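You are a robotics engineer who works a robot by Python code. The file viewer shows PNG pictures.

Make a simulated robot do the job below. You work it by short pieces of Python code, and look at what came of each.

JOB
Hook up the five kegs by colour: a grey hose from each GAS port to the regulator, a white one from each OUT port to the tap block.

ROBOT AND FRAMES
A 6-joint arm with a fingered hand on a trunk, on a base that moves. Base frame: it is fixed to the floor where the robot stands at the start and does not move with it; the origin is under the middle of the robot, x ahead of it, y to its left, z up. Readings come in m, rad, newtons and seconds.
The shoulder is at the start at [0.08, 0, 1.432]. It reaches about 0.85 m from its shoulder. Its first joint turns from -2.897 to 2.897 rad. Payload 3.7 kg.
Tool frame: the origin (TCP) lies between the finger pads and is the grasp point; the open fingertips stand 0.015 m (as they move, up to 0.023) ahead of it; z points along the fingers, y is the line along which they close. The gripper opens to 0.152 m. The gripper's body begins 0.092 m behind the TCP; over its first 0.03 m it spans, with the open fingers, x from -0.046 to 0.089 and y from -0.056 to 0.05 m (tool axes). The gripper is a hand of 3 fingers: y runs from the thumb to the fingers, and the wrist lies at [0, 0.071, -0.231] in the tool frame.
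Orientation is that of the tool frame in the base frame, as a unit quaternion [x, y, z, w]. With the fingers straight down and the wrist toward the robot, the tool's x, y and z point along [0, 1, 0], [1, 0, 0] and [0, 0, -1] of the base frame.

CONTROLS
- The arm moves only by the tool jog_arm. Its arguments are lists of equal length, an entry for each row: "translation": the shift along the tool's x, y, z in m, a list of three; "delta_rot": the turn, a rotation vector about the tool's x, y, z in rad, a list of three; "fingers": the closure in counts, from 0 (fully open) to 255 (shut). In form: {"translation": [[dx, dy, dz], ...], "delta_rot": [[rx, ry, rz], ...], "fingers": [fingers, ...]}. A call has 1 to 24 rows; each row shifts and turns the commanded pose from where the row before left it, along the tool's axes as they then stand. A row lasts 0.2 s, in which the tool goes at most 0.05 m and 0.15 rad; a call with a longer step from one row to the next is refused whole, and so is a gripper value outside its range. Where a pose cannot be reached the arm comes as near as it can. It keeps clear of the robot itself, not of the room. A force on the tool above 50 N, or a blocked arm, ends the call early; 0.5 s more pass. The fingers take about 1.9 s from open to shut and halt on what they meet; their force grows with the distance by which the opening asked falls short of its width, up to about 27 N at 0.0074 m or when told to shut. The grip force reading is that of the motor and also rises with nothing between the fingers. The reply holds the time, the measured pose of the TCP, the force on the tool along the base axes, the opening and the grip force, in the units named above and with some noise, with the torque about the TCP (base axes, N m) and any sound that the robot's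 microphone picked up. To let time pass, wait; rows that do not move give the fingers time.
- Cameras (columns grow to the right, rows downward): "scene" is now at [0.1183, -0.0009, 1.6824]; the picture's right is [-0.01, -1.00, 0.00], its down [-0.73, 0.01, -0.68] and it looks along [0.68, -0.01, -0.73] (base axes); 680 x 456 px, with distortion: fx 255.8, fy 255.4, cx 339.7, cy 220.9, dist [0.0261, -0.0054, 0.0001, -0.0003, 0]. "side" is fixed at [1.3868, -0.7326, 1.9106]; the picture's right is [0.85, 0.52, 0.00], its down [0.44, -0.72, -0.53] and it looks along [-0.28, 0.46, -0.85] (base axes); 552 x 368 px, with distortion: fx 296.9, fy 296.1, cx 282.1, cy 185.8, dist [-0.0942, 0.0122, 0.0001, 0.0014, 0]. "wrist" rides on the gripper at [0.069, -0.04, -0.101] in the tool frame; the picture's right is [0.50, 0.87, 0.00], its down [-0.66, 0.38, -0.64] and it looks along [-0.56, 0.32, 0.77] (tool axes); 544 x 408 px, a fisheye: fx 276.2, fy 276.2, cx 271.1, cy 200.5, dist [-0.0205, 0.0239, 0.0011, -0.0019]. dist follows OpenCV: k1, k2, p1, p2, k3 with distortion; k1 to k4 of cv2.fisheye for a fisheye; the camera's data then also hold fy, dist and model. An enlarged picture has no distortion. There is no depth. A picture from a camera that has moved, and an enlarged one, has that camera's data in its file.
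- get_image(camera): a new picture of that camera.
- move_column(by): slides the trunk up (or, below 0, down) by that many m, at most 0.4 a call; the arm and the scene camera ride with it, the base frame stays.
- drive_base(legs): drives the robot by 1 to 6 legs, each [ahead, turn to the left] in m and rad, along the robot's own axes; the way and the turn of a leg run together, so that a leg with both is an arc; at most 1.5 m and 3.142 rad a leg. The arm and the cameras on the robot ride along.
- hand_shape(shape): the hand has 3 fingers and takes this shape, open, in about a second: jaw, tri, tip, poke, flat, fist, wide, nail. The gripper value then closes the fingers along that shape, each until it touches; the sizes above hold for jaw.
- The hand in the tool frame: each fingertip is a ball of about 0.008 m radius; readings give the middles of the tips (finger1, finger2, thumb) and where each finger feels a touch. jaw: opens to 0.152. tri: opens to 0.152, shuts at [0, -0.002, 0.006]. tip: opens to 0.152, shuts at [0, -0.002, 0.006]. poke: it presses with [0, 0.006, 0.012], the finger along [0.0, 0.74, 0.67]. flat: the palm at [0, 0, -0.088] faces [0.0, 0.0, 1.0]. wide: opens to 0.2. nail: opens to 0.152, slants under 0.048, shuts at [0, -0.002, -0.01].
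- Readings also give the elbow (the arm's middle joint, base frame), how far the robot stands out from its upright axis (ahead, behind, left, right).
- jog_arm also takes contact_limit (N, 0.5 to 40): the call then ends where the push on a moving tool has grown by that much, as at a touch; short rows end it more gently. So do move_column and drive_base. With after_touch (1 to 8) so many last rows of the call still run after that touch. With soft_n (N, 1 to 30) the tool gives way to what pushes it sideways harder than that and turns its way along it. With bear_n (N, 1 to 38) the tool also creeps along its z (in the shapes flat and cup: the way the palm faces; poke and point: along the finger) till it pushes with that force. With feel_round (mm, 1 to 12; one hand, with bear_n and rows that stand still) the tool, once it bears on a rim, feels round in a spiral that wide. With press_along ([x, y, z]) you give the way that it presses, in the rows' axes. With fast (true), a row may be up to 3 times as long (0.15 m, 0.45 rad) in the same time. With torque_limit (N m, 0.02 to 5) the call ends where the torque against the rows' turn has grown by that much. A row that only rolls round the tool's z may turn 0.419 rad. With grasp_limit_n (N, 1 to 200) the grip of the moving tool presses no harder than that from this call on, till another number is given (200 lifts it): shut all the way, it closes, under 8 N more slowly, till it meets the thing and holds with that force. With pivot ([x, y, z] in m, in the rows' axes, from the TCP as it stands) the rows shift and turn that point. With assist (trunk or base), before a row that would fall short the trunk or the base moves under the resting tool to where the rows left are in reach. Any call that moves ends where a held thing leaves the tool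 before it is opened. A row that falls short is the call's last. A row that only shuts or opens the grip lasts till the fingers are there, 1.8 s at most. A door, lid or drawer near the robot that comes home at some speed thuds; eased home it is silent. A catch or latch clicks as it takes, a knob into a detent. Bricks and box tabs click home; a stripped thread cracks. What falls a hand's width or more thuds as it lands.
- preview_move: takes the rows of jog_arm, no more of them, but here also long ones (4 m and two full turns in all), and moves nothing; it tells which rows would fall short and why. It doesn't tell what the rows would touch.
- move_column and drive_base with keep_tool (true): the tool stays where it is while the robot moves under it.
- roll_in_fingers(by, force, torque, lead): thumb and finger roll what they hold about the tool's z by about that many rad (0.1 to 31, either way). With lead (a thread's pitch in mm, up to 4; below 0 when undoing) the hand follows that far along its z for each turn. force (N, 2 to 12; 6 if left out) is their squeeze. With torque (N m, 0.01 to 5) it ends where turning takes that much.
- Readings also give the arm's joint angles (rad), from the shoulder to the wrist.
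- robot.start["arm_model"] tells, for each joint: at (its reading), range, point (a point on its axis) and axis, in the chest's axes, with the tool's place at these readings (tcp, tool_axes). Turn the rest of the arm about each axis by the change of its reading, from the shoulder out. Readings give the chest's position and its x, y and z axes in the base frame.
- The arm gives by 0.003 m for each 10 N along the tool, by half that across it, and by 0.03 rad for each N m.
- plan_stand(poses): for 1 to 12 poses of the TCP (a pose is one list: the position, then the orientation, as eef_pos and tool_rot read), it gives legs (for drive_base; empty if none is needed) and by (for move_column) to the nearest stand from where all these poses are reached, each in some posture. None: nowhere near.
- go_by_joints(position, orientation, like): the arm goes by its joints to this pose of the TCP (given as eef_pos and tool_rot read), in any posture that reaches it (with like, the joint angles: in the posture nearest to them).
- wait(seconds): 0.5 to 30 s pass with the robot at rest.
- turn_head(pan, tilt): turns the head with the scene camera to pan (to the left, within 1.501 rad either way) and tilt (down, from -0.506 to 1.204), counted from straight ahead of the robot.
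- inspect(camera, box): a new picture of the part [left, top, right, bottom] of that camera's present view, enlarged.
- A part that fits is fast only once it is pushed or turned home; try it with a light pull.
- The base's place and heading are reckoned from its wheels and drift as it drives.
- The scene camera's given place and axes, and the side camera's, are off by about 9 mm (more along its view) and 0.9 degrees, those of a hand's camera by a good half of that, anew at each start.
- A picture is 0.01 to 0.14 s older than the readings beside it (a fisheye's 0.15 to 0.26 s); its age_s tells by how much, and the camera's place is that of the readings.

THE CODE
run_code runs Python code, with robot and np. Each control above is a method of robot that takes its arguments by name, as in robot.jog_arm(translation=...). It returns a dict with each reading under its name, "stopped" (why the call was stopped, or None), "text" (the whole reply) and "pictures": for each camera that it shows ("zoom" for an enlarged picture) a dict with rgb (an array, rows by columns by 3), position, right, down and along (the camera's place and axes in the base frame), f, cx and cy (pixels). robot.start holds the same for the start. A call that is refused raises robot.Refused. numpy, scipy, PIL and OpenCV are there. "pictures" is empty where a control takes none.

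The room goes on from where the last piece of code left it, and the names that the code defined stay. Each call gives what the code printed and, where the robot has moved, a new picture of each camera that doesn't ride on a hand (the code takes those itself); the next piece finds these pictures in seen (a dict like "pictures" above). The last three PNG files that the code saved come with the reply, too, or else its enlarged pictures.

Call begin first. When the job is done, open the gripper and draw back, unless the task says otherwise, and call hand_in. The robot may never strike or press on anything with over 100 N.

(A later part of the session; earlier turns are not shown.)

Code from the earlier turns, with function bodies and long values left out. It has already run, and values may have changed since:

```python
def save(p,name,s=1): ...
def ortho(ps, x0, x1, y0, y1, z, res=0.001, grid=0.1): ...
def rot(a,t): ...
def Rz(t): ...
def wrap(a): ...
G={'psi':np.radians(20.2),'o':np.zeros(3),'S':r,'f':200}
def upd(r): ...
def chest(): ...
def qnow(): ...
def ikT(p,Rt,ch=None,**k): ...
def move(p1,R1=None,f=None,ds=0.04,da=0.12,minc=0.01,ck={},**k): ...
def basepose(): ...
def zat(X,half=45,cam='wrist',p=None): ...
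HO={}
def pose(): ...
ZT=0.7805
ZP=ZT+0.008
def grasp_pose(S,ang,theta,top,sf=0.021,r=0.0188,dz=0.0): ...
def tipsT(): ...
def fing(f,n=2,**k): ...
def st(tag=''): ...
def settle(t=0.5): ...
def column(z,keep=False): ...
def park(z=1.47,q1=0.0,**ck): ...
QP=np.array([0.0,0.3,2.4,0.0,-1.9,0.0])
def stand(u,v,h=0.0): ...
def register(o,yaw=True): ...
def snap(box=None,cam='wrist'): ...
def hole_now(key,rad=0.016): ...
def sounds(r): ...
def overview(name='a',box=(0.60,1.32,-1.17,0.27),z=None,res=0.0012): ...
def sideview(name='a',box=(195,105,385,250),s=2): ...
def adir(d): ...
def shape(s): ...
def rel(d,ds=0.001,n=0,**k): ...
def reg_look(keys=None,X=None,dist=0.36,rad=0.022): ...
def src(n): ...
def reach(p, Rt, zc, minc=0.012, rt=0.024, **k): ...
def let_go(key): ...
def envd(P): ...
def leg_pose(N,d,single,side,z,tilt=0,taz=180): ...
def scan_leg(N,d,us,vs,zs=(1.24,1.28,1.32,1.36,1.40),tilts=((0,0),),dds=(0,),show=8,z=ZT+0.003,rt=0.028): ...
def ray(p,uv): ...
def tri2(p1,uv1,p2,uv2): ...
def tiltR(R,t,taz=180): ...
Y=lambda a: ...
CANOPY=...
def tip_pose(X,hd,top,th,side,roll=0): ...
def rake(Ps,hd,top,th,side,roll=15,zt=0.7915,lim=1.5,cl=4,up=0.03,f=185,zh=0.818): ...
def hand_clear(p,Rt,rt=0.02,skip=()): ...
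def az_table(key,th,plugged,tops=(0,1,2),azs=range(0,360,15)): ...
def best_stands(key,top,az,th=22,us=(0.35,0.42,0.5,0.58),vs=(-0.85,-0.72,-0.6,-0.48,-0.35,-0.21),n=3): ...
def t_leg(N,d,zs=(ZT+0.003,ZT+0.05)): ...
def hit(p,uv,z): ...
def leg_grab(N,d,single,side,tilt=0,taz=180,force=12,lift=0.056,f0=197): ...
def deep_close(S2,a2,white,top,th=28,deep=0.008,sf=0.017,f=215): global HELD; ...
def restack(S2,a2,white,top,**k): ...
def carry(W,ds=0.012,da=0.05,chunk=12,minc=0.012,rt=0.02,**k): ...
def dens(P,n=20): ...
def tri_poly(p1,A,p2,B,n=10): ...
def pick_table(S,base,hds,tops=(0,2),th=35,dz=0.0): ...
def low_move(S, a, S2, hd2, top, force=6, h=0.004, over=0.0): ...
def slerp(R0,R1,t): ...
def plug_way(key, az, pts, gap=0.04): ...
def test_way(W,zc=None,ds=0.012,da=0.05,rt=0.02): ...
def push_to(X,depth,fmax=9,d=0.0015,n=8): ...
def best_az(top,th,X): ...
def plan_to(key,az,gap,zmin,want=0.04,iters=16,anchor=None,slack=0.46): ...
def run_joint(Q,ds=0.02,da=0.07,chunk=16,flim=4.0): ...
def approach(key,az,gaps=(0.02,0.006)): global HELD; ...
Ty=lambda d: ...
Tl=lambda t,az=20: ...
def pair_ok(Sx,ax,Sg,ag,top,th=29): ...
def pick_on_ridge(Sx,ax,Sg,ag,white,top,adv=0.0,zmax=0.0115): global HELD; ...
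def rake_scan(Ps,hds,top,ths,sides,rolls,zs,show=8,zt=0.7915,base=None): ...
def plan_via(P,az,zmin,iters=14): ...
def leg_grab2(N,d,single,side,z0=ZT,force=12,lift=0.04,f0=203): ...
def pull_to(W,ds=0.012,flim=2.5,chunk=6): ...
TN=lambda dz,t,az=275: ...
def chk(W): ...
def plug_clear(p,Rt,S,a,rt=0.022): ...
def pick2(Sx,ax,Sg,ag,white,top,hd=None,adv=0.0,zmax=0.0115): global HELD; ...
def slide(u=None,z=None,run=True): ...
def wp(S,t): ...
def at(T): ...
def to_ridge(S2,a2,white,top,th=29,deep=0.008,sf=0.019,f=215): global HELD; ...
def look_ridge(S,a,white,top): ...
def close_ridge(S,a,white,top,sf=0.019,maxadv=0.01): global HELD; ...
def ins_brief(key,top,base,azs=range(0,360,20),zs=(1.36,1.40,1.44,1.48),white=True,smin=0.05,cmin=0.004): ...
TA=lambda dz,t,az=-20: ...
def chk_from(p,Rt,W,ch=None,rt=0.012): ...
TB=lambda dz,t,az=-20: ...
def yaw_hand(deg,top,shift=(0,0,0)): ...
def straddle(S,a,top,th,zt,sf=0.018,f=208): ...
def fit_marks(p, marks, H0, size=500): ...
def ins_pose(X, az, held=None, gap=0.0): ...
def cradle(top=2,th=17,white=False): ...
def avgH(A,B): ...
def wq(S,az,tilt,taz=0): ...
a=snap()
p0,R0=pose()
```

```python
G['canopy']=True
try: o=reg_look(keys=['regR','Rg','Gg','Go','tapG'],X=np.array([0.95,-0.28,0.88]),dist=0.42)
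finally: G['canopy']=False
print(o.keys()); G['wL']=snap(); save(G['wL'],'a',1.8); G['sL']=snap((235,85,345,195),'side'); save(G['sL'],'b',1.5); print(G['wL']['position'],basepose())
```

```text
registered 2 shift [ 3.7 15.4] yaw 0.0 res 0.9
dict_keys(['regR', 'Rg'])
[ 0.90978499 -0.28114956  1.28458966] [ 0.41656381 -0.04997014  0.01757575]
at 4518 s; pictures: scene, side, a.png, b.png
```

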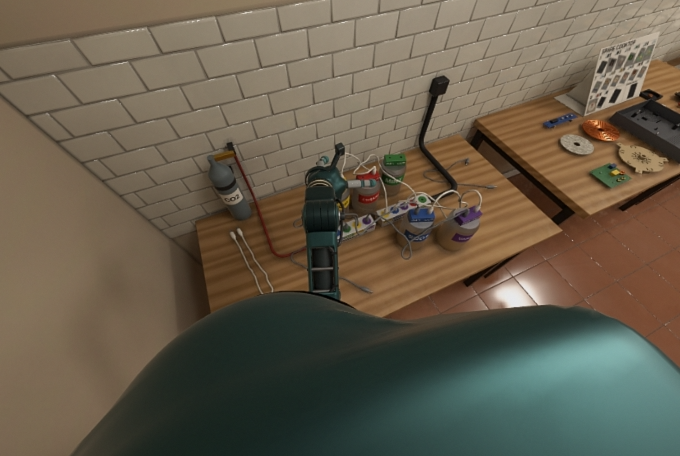

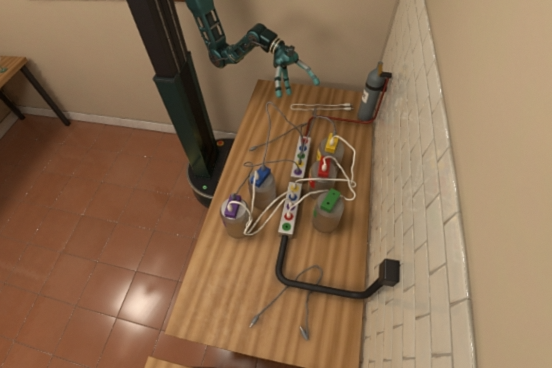

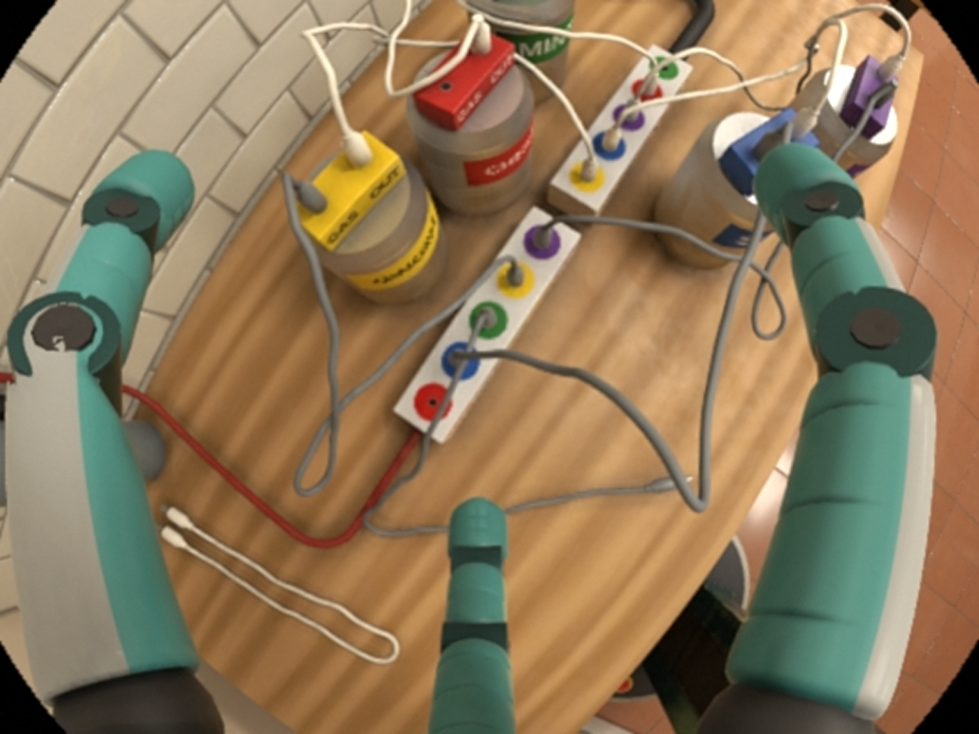

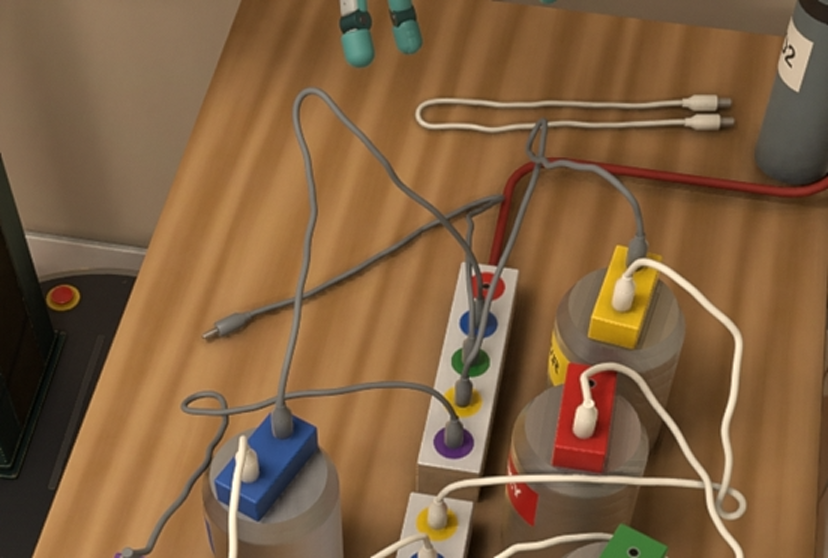

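```python
shape('nail'); fing(203,3)
N=np.array([0.866,0.028,ZT]); p,Rt=leg_pose(N,278,0,1,ZT+0.05)
c,C=chest(); ch=(c+[0,0,1.42-c[2]],C); print([q.round(2) for q in ikT(p,Rt,ch)],[q.round(2) for q in ikT(*leg_pose(N,278,0,1,ZT),ch)])
G['canopy']=True
try: reach(p,Rt,1.43,rt=0.028)
finally: G['canopy']=False
settle(); w=snap(); save(w,'a',1.2); save(ortho([w],0.82,0.96,-0.05,0.11,ZT+0.003,0.00025,0.02),'b'); print(tipsT().round(3),qnow().round(2))
```

```text
[array([-0.04,  0.36,  1.15,  0.59, -1.9 ,  1.04])] [array([-0.04,  0.42,  0.84,  0.56, -1.69,  0.91])]
posture [[-0.04, 0.37, 1.1, 0.58, -1.86, 1.02]]
[[0.886 0.031 0.841]
 [0.854 0.005 0.841]
 [0.848 0.047 0.841]] [-0.04  0.37  1.09  0.58 -1.85  1.02]
at 4529 s; pictures: scene, side, a.png, b.png
```

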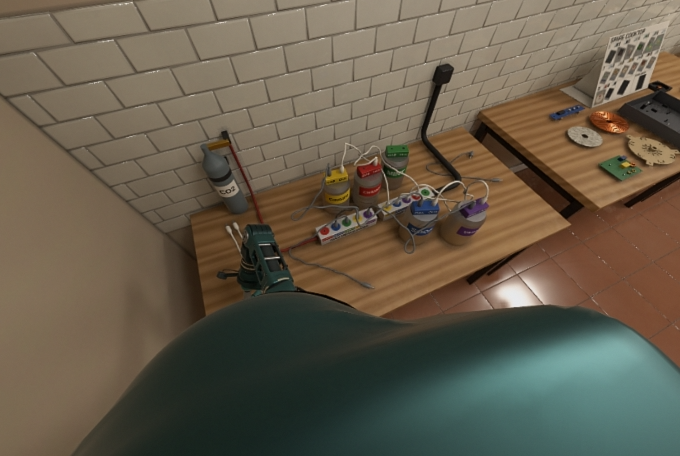

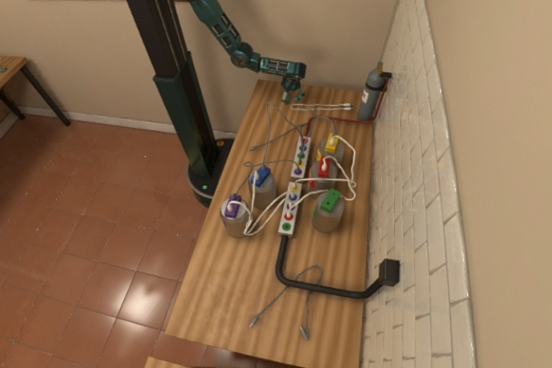

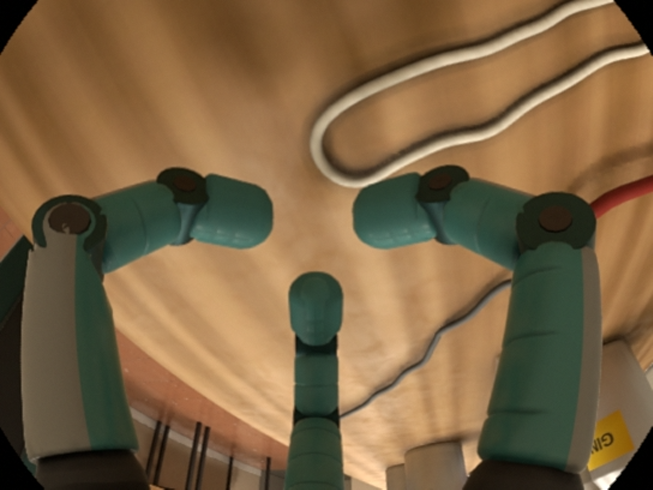

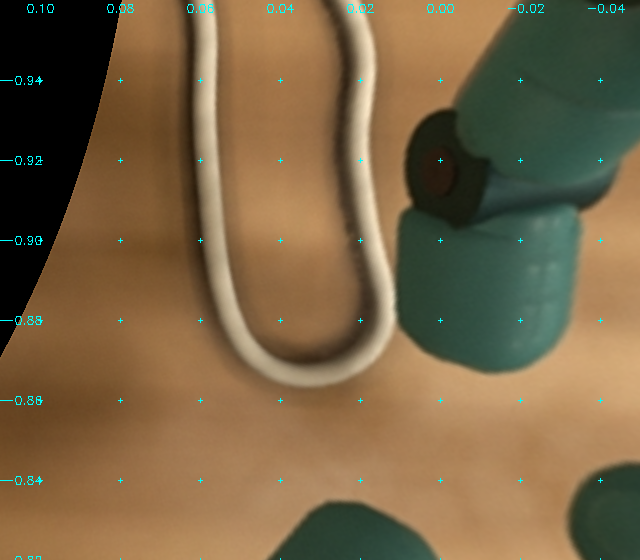

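```python
N=np.array([0.866,0.033,ZT]); leg_grab2(N,278,0,1,lift=0.025); RB=leg_pose(N,278,0,1,ZT)[1]
c,C=chest()
def tilts(p,dz,az,ch,rng=range(0,95,5)):
    ok=[(t,q) for t in rng for q in ikT(np.array(p),TB(dz,t,az),ch) if -1.93<q[4]<-0.3 and 0.6<q[2]<2.5 and q[1]>-0.3]
    return '-' if not ok else '%d..%d q6 %.1f'%(ok[0][0],ok[-1][0],ok[0][1][5])
for ub,zc in ((0.417,1.48),(0.32,1.48),(0.22,1.48)):
    ch=(c+C[:,0]*(ub-basepose()[0])+[0,0,zc-c[2]],C); print(ub)
    for p,dz in (((0.80,0.06,0.86),20),((0.78,0.10,0.95),50),((0.78,0.10,1.05),90),((0.80,0.08,1.13),130),((0.80,0.05,1.25),170),((0.80,0.0,1.42),170)):
        print('  ',p,dz,tilts(p,dz,10,ch))
```

```text
down z 0.7787 tipz [0.7889 0.7887 0.7888] r [0.0231 0.0245 0.0244] tz [-0.0102 -0.0102 -0.01  ] [False, True, False] chord None 0.03 0.0 [-0.2, 1.2, 1.3]
shut z 0.7794 tipz [0.7887 0.7891 0.7884] r [0.0092 0.0102 0.0103] tz [-0.0093 -0.0097 -0.0089] [True, False, False] chord None 0.0019 12.6 [1.8, -0.2, 2.0]
lifted z 0.8033 tipz [0.8126 0.813  0.8123] r [0.0092 0.0102 0.0103] tz [-0.0093 -0.0097 -0.0089] [False, False, False] chord None 0.0015 12.4 [0.1, -0.1, 0.3]
0.417
   (0.8, 0.06, 0.86) 20 5..90 q6 0.8
   (0.78, 0.1, 0.95) 50 35..45 q6 0.6
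   (0.78, 0.1, 1.05) 90 60..60 q6 0.2
   (0.8, 0.08, 1.13) 130 65..65 q6 -0.5
   (0.8, 0.05, 1.25) 170 -
   (0.8, 0.0, 1.42) 170 -
0.32
   (0.8, 0.06, 0.86) 20 5..90 q6 0.7
   (0.78, 0.1, 0.95) 50 35..90 q6 0.4
   (0.78, 0.1, 1.05) 90 55..90 q6 -0.1
   (0.8, 0.08, 1.13) 130 55..90 q6 -0.9
   (0.8, 0.05, 1.25) 170 40..90 q6 -2.1
   (0.8, 0.0, 1.42) 170 -
0.22
   (0.8, 0.06, 0.86) 20 30..75 q6 0.4
   (0.78, 0.1, 0.95) 50 15..90 q6 0.3
   (0.78, 0.1, 1.05) 90 50..90 q6 -0.2
   (0.8, 0.08, 1.13) 130 45..90 q6 -1.0
   (0.8, 0.05, 1.25) 170 30..90 q6 -2.1
   (0.8, 0.0, 1.42) 170 55..90 q6 -2.2
at 4538 s; pictures: scene, side, a.png
```

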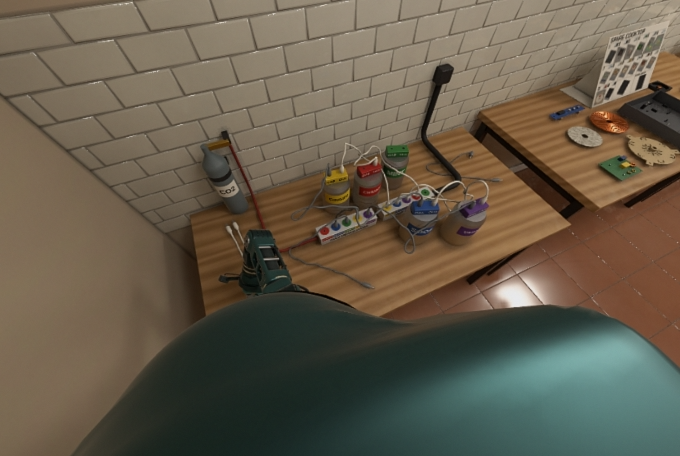

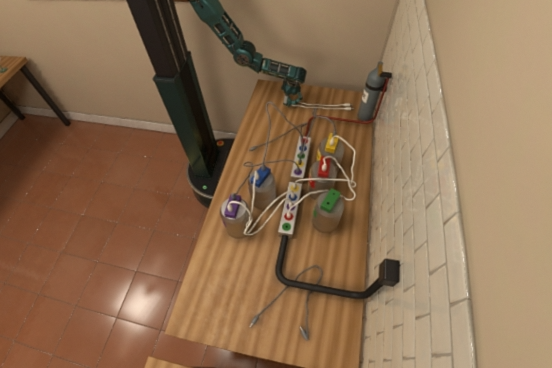

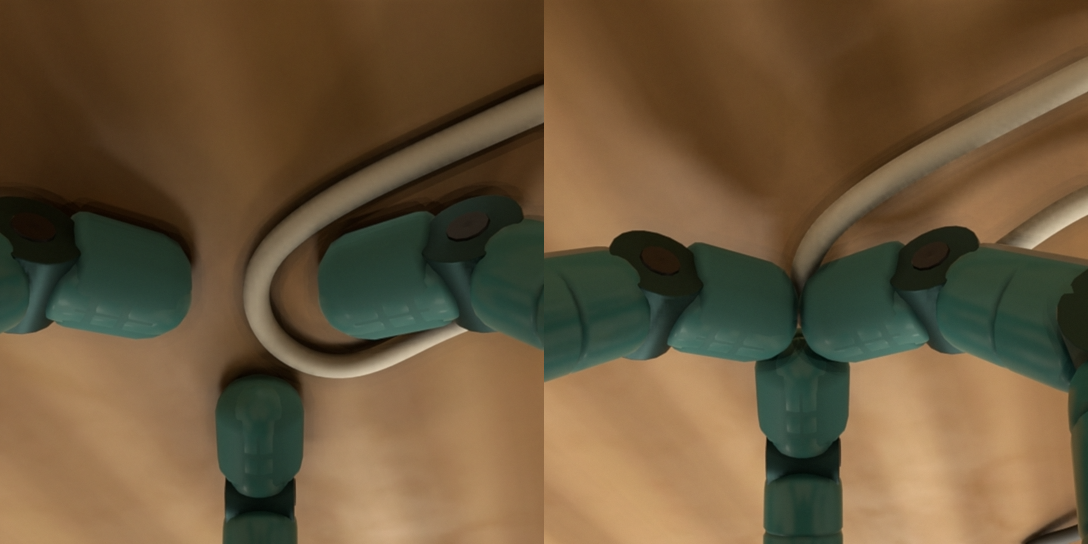

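```python
W=[((0.80,0.05,0.87),TB(15,15,10))]; chk(W); pull_to(W); slide(u=0.30,z=1.48)
W=[((0.79,0.06,0.95),TB(45,38,10)),((0.80,0.06,1.05),TB(85,58,10)),((0.82,0.05,1.13),TB(130,60,10)),((0.82,0.05,1.20),TB(168,52,10))]
chk(W); pull_to(W); settle(1.5); save(snap(),'a',1.2); sideview('b',(215,20,385,150),1.4)
```

```text
(0.0171, 'table', 'f2tip', 0) (array([-0.13,  0.01,  1.06,  0.53, -1.97,  0.89]), array([-0.05,  0.34,  1.74,  0.57, -1.79,  0.95]))
[(0.67, 0.8, 0.0015), (0.67, 0.5, 0.0015)] [-0.14  0.01  1.74  0.53 -1.97  0.88]
slide (0.104, 'table', 'tm', 0) [-0.1   0.4   1.02  0.48 -1.69  0.68]
slid z 0.8697 tipz [0.8811 0.8778 0.8765] r [0.0092 0.009  0.0103] tz [-0.0093 -0.0088 -0.0089] [False, False, False] chord None 0.0016 11.5 [-0.5, 0.8, -0.7]
[ 0.301 -0.051  0.017] [ 0.299 -0.054  1.478] [-0.0005 -0.001  -0.0003]
(0.0789, 'table', 'ttip', 0) (array([-0.5 , -0.01,  1.1 , -0.97, -1.84, -1.63]), array([-0.11,  0.37,  2.32,  0.46, -1.54,  0.67]))
[(0.68, 0.8, 0.0016), (0.69, 0.5, 0.0016), (0.69, 0.8, 0.0016), (0.7, 0.6, 0.0015), (0.71, 0.9, 0.0015), (0.71, 1.3, 0.0015), (0.71, 0.5, 0.0015), (0.72, 1.0, 0.001), (0.73, 1.1, 0.001), (0.75, 0.9, 0.0009)] [-0.5   0.13  2.32 -0.97 -1.53 -1.62]
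at 4565 s; pictures: scene, side, a.png, b.png
```

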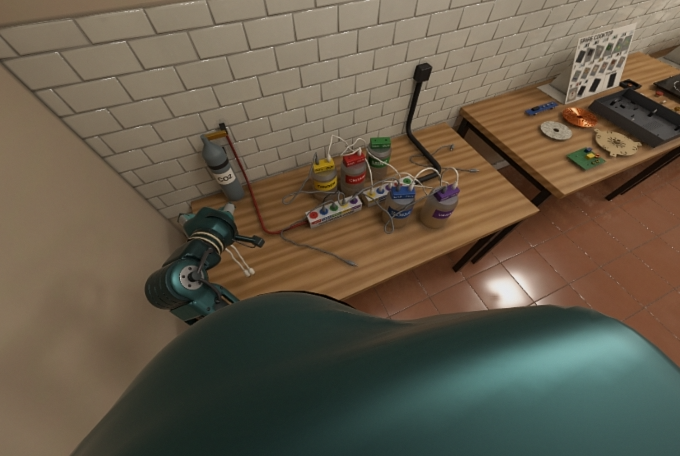

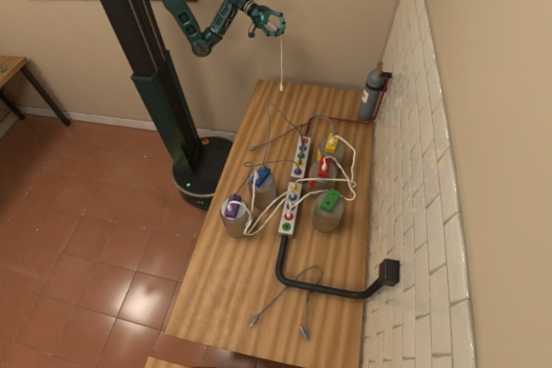

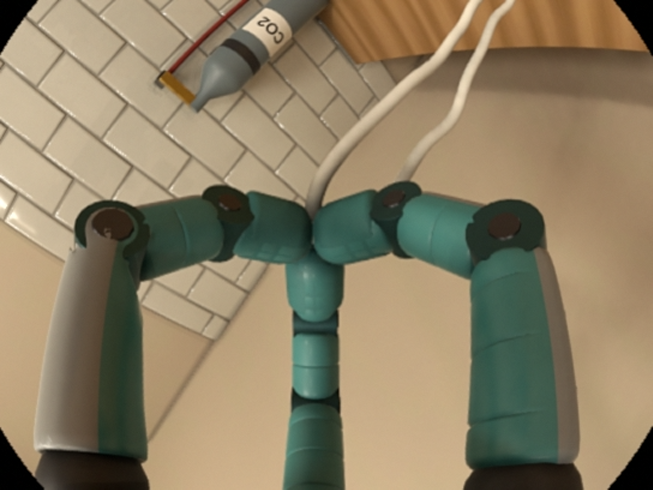

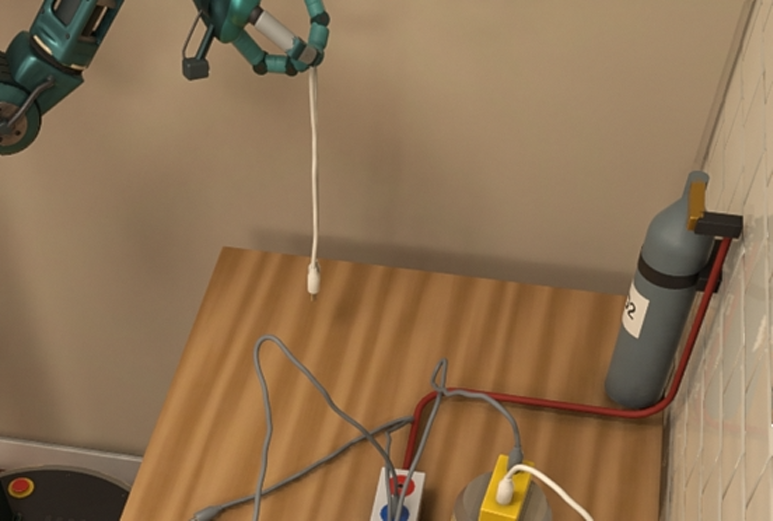

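```python
wl=dict(G['wL']); wl['position']=wl['position']-[0.0037,0.0154,0]
print('blue apex',tri2(wl,(697/1.8,505/1.8),G['sL'],(312/1.5,92/1.5)),'yellow apex',tri2(wl,(305/1.8,492/1.8),G['sL'],(542/1.5,120/1.5)),'G4 kink',tri2(wl,(367/1.8,525/1.8),G['sL'],(500/1.5,200/1.5)),'purple loop',tri2(wl,(768/1.8,337/1.8),G['sL'],(184/1.5,405/1.5)))
print('red corner',tri2(wl,(322/1.8,544/1.8),G['sL'],(525/1.5,168/1.5)))
b=basepose(); c,C=chest(); off=C.T@(c-[b[0],b[1],0]); print(off)
pT=np.array([0.78,0.03,1.44])
for t in (55,65,75,85):
  row=[]
  for ub in (0.22,0.18):
    for h in (0,-45,-90):
        ch=(np.array([ub,b[1],c[2]]),Rz(np.radians(h))); Q=[q for q in ikT(pT,TB(168,t,5),ch) if q[4]<0]; row.append(Q[0].round(2).tolist() if Q else None)
  print(t,row)
```

```text
blue apex (array([ 0.82801401, -0.30131835,  1.09992706]), np.float64(0.006022251407465133)) yellow apex (array([ 1.00114393, -0.16133707,  0.9652641 ]), np.float64(0.012501350265255264)) G4 kink (array([ 0.96896274, -0.11082819,  0.80975411]), np.float64(0.007017653405481396)) purple loop (array([ 0.74562882, -0.46544025,  0.88300613]), np.float64(0.0025914868067553336))
red corner (array([ 0.99231524, -0.06866875,  0.81871774]), np.float64(0.0017392502104811376))
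[-0.00248597 -0.00214053  1.47769988]
55 [[-0.44, 0.88, 2.34, -1.04, -1.86, -2.3], [-1.35, 0.9, 2.15, -1.12, -1.79, -2.15], [-2.11, 0.96, 1.89, -1.07, -1.69, -1.97], [-0.39, 0.9, 2.19, -0.96, -1.79, -2.19], [-1.29, 0.93, 2.0, -1.05, -1.72, -2.05], [-2.06, 1.01, 1.72, -1.02, -1.62, -1.87]]
65 [[-0.46, 0.75, 2.42, -1.03, -1.7, -2.15], [-1.37, 0.78, 2.23, -1.13, -1.63, -2.0], [-2.12, 0.84, 1.98, -1.1, -1.54, -1.83], [-0.41, 0.77, 2.28, -0.96, -1.63, -2.05], [-1.31, 0.81, 2.09, -1.07, -1.57, -1.91], [-2.08, 0.89, 1.82, -1.06, -1.47, -1.75]]
75 [[-0.48, 0.6, 2.47, -1.03, -1.51, -1.96], [-1.38, 0.65, 2.27, -1.17, -1.46, -1.82], [-2.14, 0.73, 2.02, -1.16, -1.38, -1.66], [-0.42, 0.64, 2.32, -0.98, -1.45, -1.87], [-1.32, 0.69, 2.13, -1.12, -1.4, -1.73], [-2.08, 0.78, 1.87, -1.13, -1.32, -1.58]]
85 [[-0.48, 0.46, 2.46, -1.09, -1.3, -1.71], [-1.39, 0.53, 2.27, -1.24, -1.28, -1.58], [-2.14, 0.62, 2.02, -1.26, -1.22, -1.43], [-0.42, 0.51, 2.32, -1.05, -1.24, -1.64], [-1.32, 0.58, 2.13, -1.21, -1.23, -1.51], [-2.09, 0.69, 1.87, -1.24, -1.17, -1.35]]
at 4565 s; pictures: none, as the robot has not moved
```

```python
slide(u=0.20)
W=[((0.79,0.04,1.32),TB(168,60,8)),((0.77,0.03,1.44),TB(168,70,5))]; chk(W); pull_to(W); settle()
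b=basepose(); r=upd(robot.drive_base(legs=[[0,float(wrap(-np.pi/2-b[2]))]],keep_tool=True)); print(r['stopped'],basepose().round(3),pose()[0].round(3),qnow().round(2),r['opening'])
save(snap(),'a',1.0); save(snap(cam='side'),'b',1.5)
```

```text
slide (0.2353, 'left', 'wrist', 0) [-0.37  0.35  1.98 -0.87 -1.38 -1.58]
slid z 1.1992 tipz [1.1981 1.209  1.207 ] r [0.0092 0.009  0.0103] tz [-0.0093 -0.0088 -0.0089] [False, False, False] chord None 0.0009 12.0 [-0.5, -0.7, -0.5]
[ 0.201 -0.057  0.019] [ 0.199 -0.055  1.478] [ 0.0011  0.0003 -0.0004]
(0.2355, 'left', 'wrist', 0) (array([-0.44,  0.36,  2.02, -1.02, -1.59, -2.03]), array([-0.37,  0.68,  2.41, -0.88, -1.4 , -1.61]))
[(0.78, 1.0, 0.0009), (0.81, 1.2, 0.0009), (0.85, 1.3, 0.0009), (0.88, 0.9, 0.0009)] [-0.45  0.69  2.4  -1.02 -1.59 -2.02]
None [ 0.197 -0.053 -1.59 ] [0.771 0.02  1.439] [-2.13  0.8   1.95 -1.14 -1.45 -1.72] 0.0009
at 4592 s; pictures: scene, side, a.png, b.png
```

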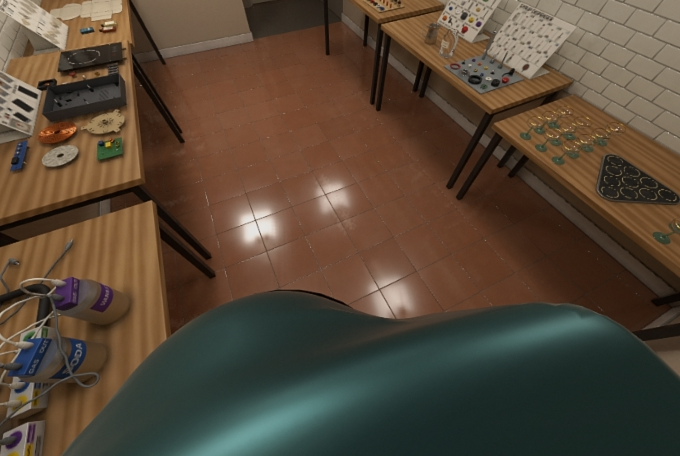

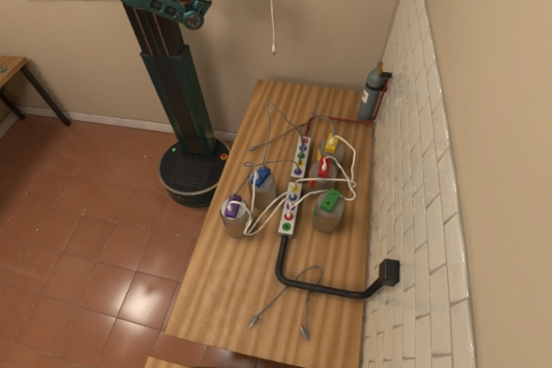

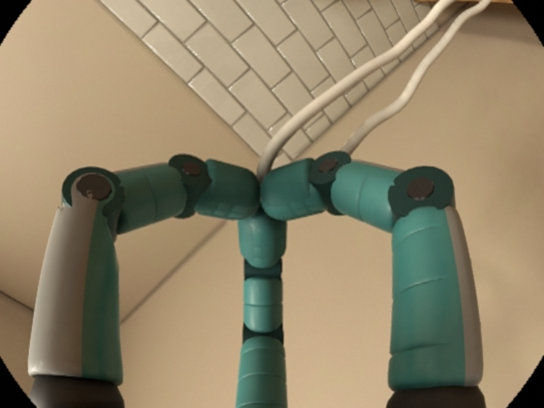

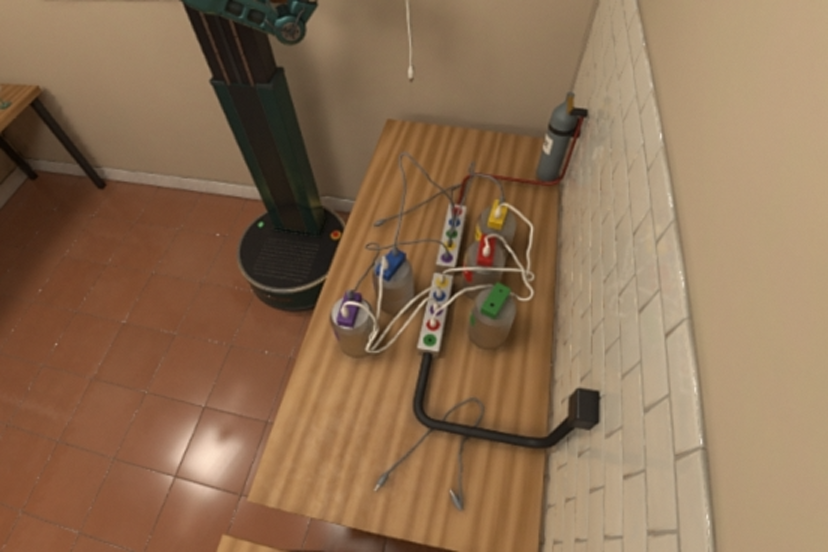

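```python
b=basepose(); r=upd(robot.drive_base(legs=[[float(b[1]+0.84),0.0]],contact_limit=5)); print(r['stopped'],basepose().round(3),pose()[0].round(3),r['opening'],sounds(r))
settle(1.5); a=snap(cam='side')
if not r['stopped']:
    b=basepose(); r=upd(robot.drive_base(legs=[[0,float(wrap(-b[2]))]],keep_tool=True)); print(r['stopped'],basepose().round(3),pose()[0].round(3),qnow().round(2),r['opening'])
save(np.hstack([a['rgb'],snap(cam='side')['rgb']]),'a',1.2); save(snap(),'b')
```

```text
None [ 0.188 -0.847 -1.604] [ 0.758 -0.775  1.44 ] 0.0009 []
None [ 0.187 -0.845  0.012] [ 0.757 -0.771  1.439] [-0.43  0.68  2.4  -1.02 -1.59 -2.03] 0.0009
at 4623 s; pictures: scene, side, a.png, b.png
```

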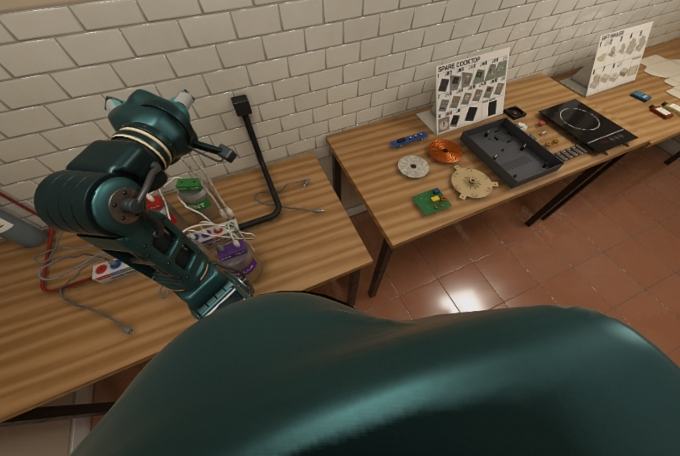

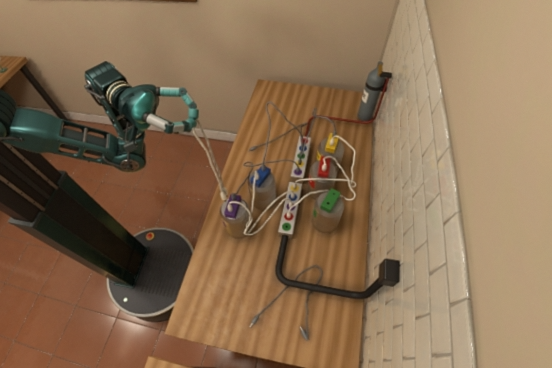

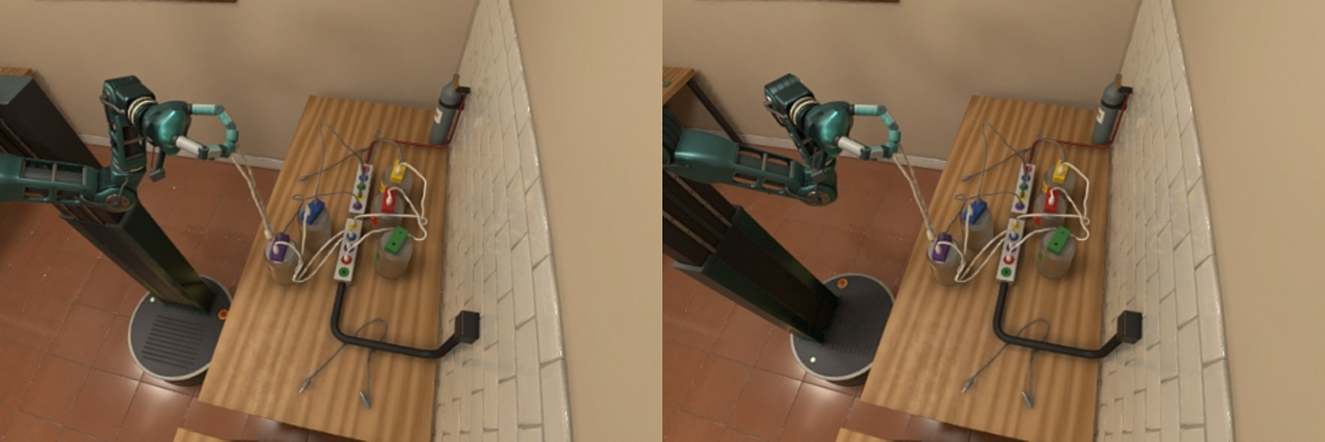

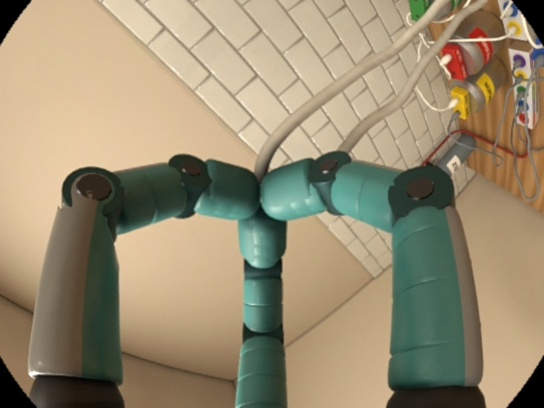

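```python
W=[((0.78,-1.03,1.42),TB(165,68,-18)),((0.78,-1.06,1.25),TB(168,45,-22))]; chk(W); pull_to(W,ds=0.015)
slide(u=0.33)
W=[((0.76,-1.08,1.16),TB(172,24,-28))]; chk(W); pull_to(W); settle(1.5)
w=snap(); save(w,'a',1.2); G['p']=snap((130,250,280,368),'side'); save(G['p'],'b',1.3)
o={k:hole_now(k,0.03) for k in ('tapG',)}; z=zat(np.array([0.915,-1.06,ZP]),40); save(ortho([z],0.86,0.98,-1.13,-0.99,ZP,0.0004,0.02),'c')
```

```text
(0.3002, 'plugPo', 'upper', 5) (array([-0.39,  0.44,  2.07, -1.  , -1.59, -2.3 ]), array([ 0.29,  0.68,  2.43, -0.59, -1.24, -2.05]))
[(0.65, 1.1, 0.0009), (0.68, 1.1, 0.0011), (0.72, 1.0, 0.0011), (0.67, 1.5, 0.0011), (0.62, 0.9, 0.0011)] [ 0.28  0.44  2.06 -0.59 -1.24 -2.3 ]
slide (0.2877, 'plugPo', 'elbow', 0) [ 0.46  0.17  2.56 -0.38 -1.4  -2.49]
slid z 1.2473 tipz [1.2476 1.2542 1.2591] r [0.0092 0.009  0.0103] tz [-0.0093 -0.0088 -0.0089] [False, False, False] chord None 0.0011 12.1 [0.0, 0.5, -1.1]
[ 0.328 -0.841  0.009] [ 0.329 -0.843  1.478] [ 0.0027 -0.0002 -0.0011]
(0.2852, 'plugPo', 'elbow', 7) (array([ 0.47,  0.17,  2.36, -0.37, -1.51, -2.69]), array([ 0.53,  0.19,  2.54, -0.33, -1.41, -2.51]))
[(0.6, 1.1, 0.0011), (0.6, 1.5, 0.0011)] [ 0.53  0.18  2.36 -0.32 -1.5  -2.69]
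hole tapG [-11.1 -20.3] r 4.95
at 4641 s; pictures: scene, side, a.png, b.png, c.png
```

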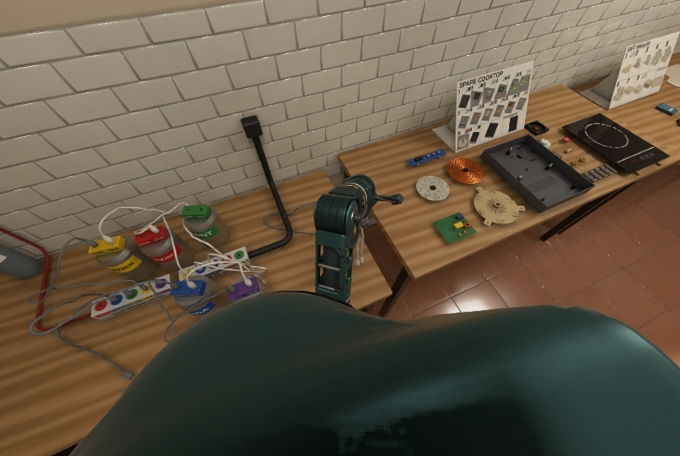

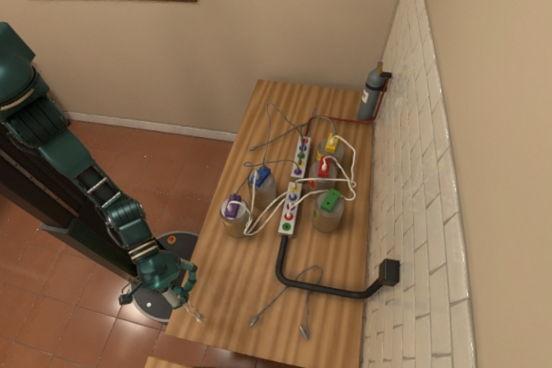

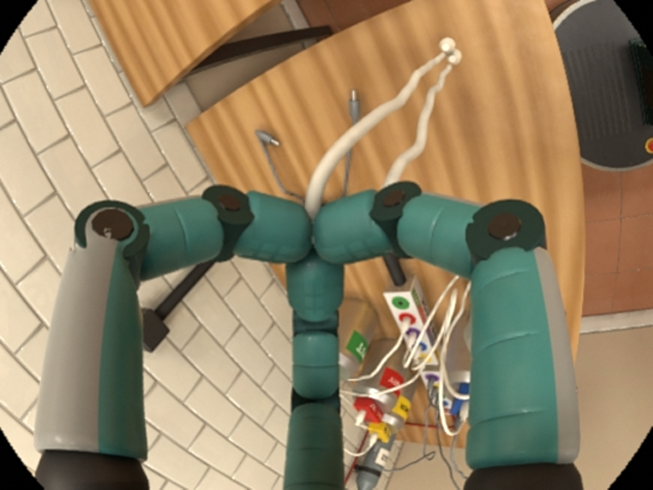

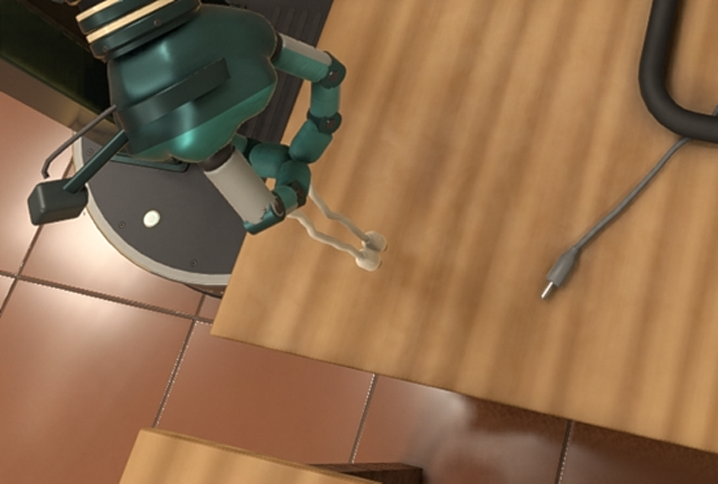

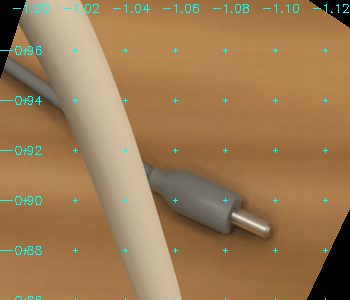

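```python
register({'tapG':HO['tapG']+[-0.017,-0.020,0]},yaw=False); print(pose()[0],basepose())
T0=np.array([0.74,-1.12,0]); d=adir(47)
W=[(T0+[0,0,1.135],TB(170,22,-30))]+[(T0+d*r+[0,0,z],TB(dz,t,az)) for r,z,dz,t,az in ((0.0,1.112,171,22,-30),(0.05,1.092,178,22,-25),(0.16,1.08,190,20,-12),(0.26,1.03,200,15,0))]
chk(W); pull_to(W[:3]); a=snap((160,260,280,360),'side'); pull_to(W[3:]); settle(); G['p']=snap((160,240,300,360),'side'); save(a,'a'); save(G['p'],'b',1.3)
```

```text
registered 1 shift [-17. -20.] yaw 0.0 res 0.0
[ 0.77602349 -1.06025123  1.15984422] [ 0.34515171 -0.82112021  0.00857575]
(0.1819, 'plugPo', 'elbow', 27) (array([ 0.19,  0.09,  1.72, -0.29, -1.49, -2.79]), array([ 0.76,  0.28,  2.35, -0.15, -1.1 , -2.71]))
[(0.62, 0.3, 0.0011), (0.58, 1.1, 0.0011), (0.57, 1.4, 0.0011)] [ 0.64  0.09  2.18 -0.16 -1.23 -2.79]
[(0.51, 0.7, 0.0011), (0.45, 1.5, 0.0011), (0.39, 0.5, 0.0011), (0.37, 1.0, 0.0011)] [ 0.19  0.28  1.72 -0.23 -1.1  -2.71]
at 4652 s; pictures: scene, side, a.png, b.png
```

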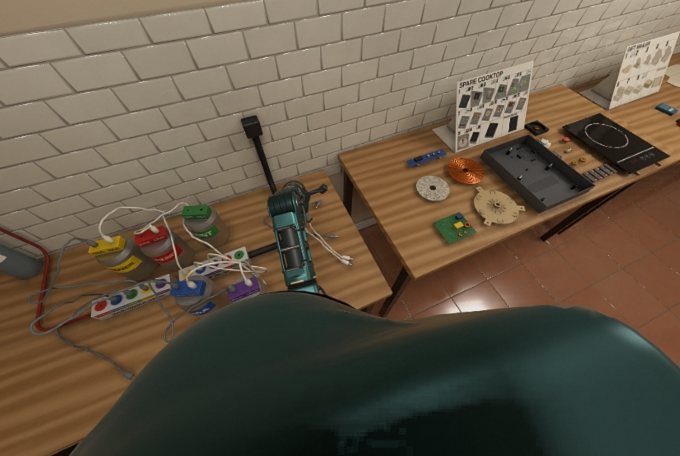

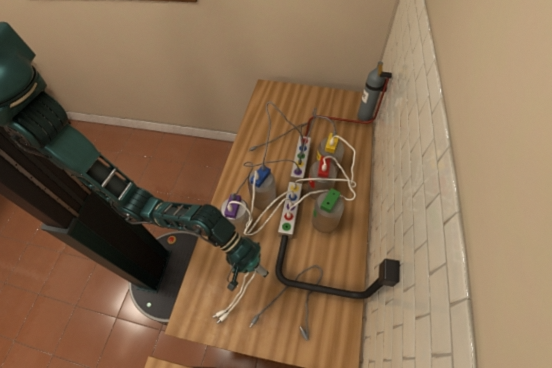

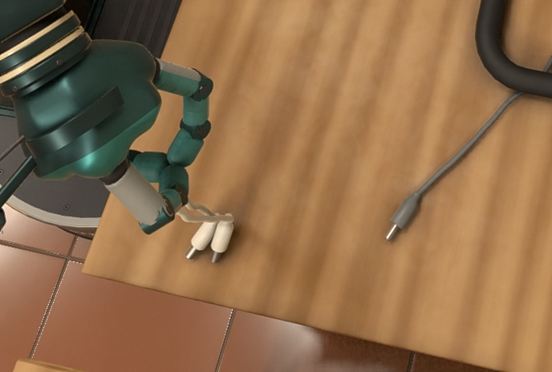

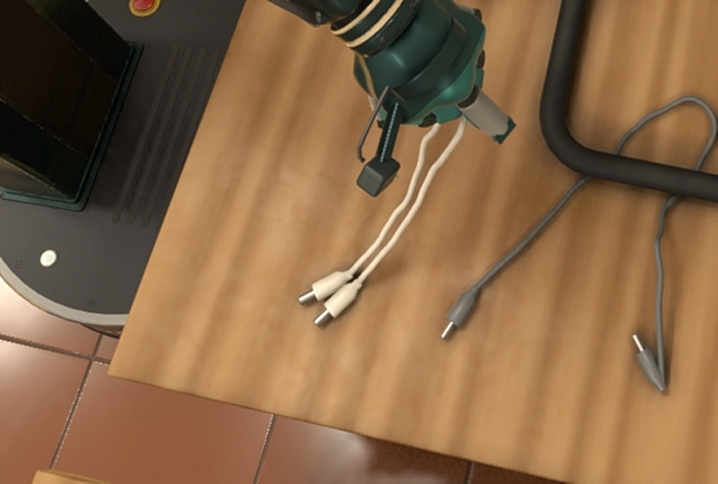

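```python
slide(u=0.48,z=1.46)
W=[((0.968,-0.882,0.97),TB(208,8,0)),((1.003,-0.848,0.90),TB(214,3,0)),((1.02,-0.83,0.845),TB(218,0,0))]
chk(W); pull_to(W); settle(); st('end'); a=snap()
fing(205,3); rel([0,0,0.05],0.01); settle(); save(np.hstack([a['rgb'],snap()['rgb']]),'a',1.2); G['p']=snap((190,220,330,345),'side'); save(G['p'],'b',1.5)
```

```text
slide (0.1467, 'plugPo', 'elbow', 0) [ 0.3  -0.06  2.23 -0.13 -1.25 -2.84]
slid z 1.0285 tipz [1.0353 1.0368 1.0393] r [0.0092 0.009  0.0103] tz [-0.0093 -0.0088 -0.0089] [False, False, False] chord None 0.0011 11.8 [-1.3, 0.1, 0.0]
[ 0.484 -0.82   0.005] [ 0.483 -0.822  1.463] [ 0.0032 -0.002  -0.0004]
(0.0283, 'black', 'f1tip', 18) (array([-0.01, -0.05,  1.13, -0.25, -1.23, -2.83]), array([ 0.27,  0.3 ,  2.18, -0.14, -0.76, -2.76]))
[(0.31, 1.4, 0.0011), (0.27, 0.9, 0.0011), (0.24, 0.5, 0.0011), (0.24, 1.0, 0.0011)] [-0.01  0.3   1.13 -0.24 -0.78 -2.76]
end z 0.845 tipz [0.8543 0.8538 0.8539] r [0.0092 0.009  0.0103] tz [-0.0093 -0.0088 -0.0089] [False, False, False] chord None 0.0011 12.0 [0.0, 0.7, 0.2]
at 4667 s; pictures: scene, side, a.png, b.png
```

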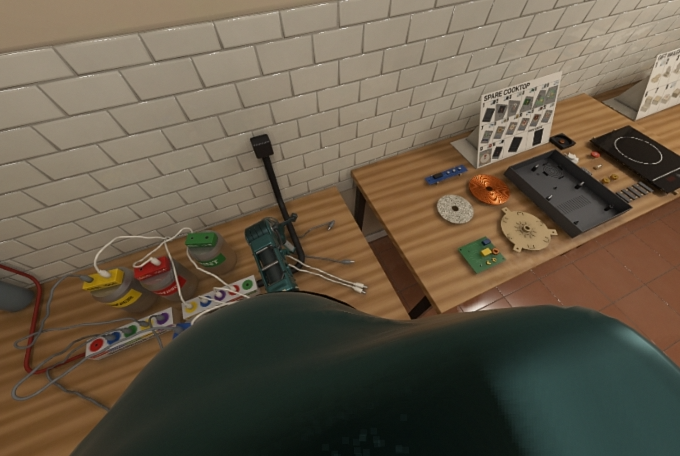

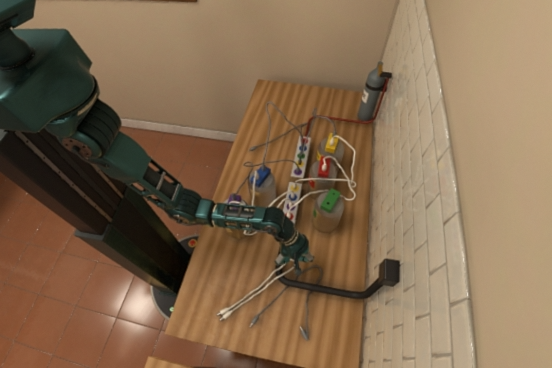

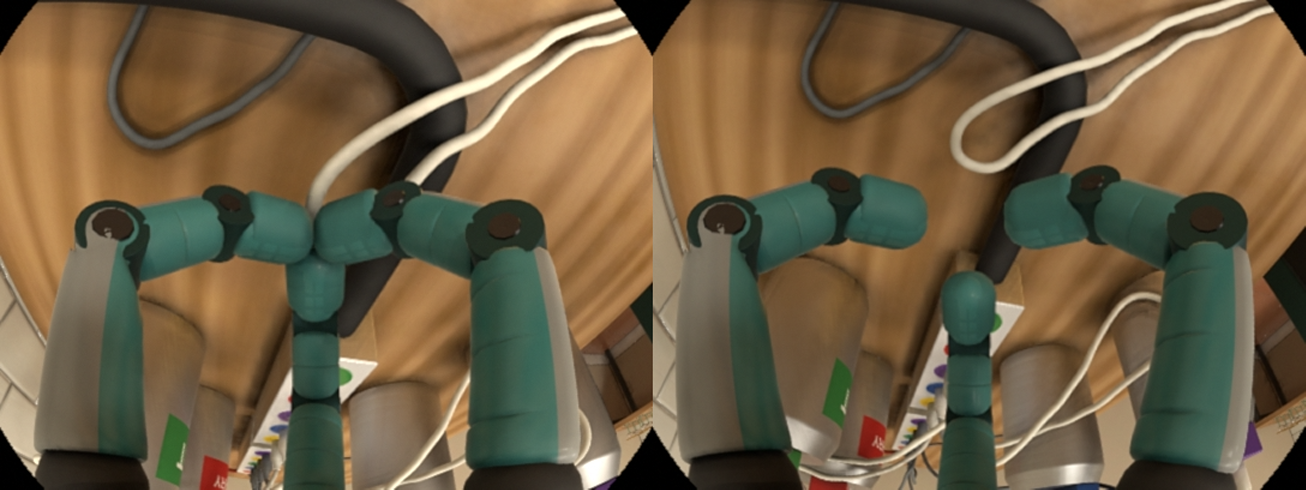

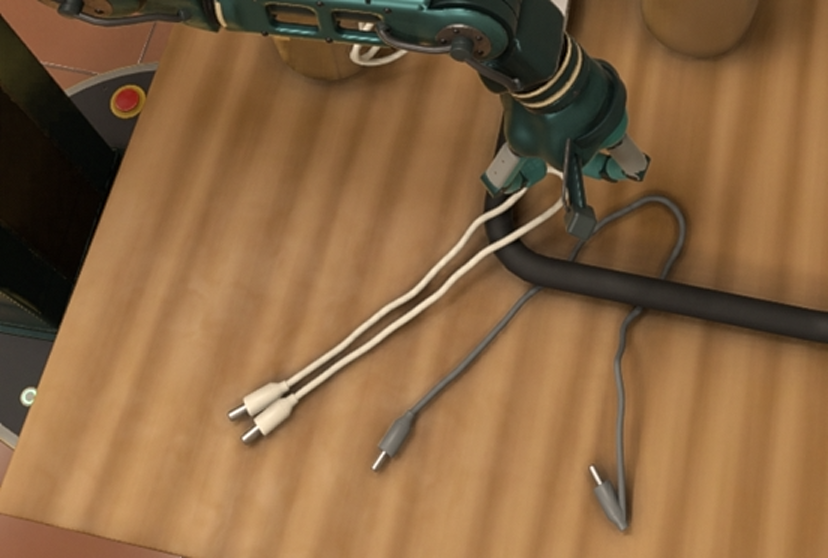

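```python
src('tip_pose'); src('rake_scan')
shape('tri'); fing(200,3,grasp_limit_n=200); G['top']=0
p,Rt=grasp_pose(np.array([0.80,-1.07,ZP]),np.radians(232),np.radians(45),0)
G['canopy']=True
try: reach(p+[0.02,-0.02,0.07],Rt,1.26)
finally: G['canopy']=False
fing(110,3); settle(); w=snap(); save(w,'a',1.2); save(ortho([w],0.74,0.96,-1.14,-0.96,ZP,0.0003,0.02),'b'); save(ortho([G['p']],0.74,0.96,-1.14,-0.96,ZP,0.0003,0.02),'c'); print(qnow().round(2))
```

```text
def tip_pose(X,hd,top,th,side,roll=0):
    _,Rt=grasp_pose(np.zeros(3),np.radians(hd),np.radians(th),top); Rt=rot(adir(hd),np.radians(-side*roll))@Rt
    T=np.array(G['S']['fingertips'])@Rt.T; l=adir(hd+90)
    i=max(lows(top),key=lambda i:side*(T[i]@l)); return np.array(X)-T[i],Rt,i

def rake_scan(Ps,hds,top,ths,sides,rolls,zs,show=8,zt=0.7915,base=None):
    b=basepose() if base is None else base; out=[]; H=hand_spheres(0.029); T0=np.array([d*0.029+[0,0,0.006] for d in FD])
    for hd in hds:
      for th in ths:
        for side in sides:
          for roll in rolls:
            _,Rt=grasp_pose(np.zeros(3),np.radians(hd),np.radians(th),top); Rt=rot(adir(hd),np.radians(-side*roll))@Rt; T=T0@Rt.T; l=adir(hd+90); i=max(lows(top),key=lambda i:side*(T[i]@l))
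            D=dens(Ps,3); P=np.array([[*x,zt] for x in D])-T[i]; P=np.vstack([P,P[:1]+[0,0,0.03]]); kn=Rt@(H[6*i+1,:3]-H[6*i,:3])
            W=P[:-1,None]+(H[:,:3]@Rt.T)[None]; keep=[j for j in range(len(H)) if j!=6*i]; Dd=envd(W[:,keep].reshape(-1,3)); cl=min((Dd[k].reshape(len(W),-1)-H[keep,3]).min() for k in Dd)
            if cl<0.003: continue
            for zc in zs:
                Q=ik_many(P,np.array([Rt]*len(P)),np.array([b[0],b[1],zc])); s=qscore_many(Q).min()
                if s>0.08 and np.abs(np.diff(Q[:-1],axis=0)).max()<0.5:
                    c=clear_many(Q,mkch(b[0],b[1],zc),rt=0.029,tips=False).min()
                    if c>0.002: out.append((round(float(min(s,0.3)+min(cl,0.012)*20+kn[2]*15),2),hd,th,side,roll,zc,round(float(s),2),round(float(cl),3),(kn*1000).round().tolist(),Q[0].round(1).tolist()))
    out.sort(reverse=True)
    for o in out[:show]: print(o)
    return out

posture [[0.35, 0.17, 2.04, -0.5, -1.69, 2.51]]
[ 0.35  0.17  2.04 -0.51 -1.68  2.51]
at 4689 s; pictures: scene, side, a.png, b.png, c.png
```

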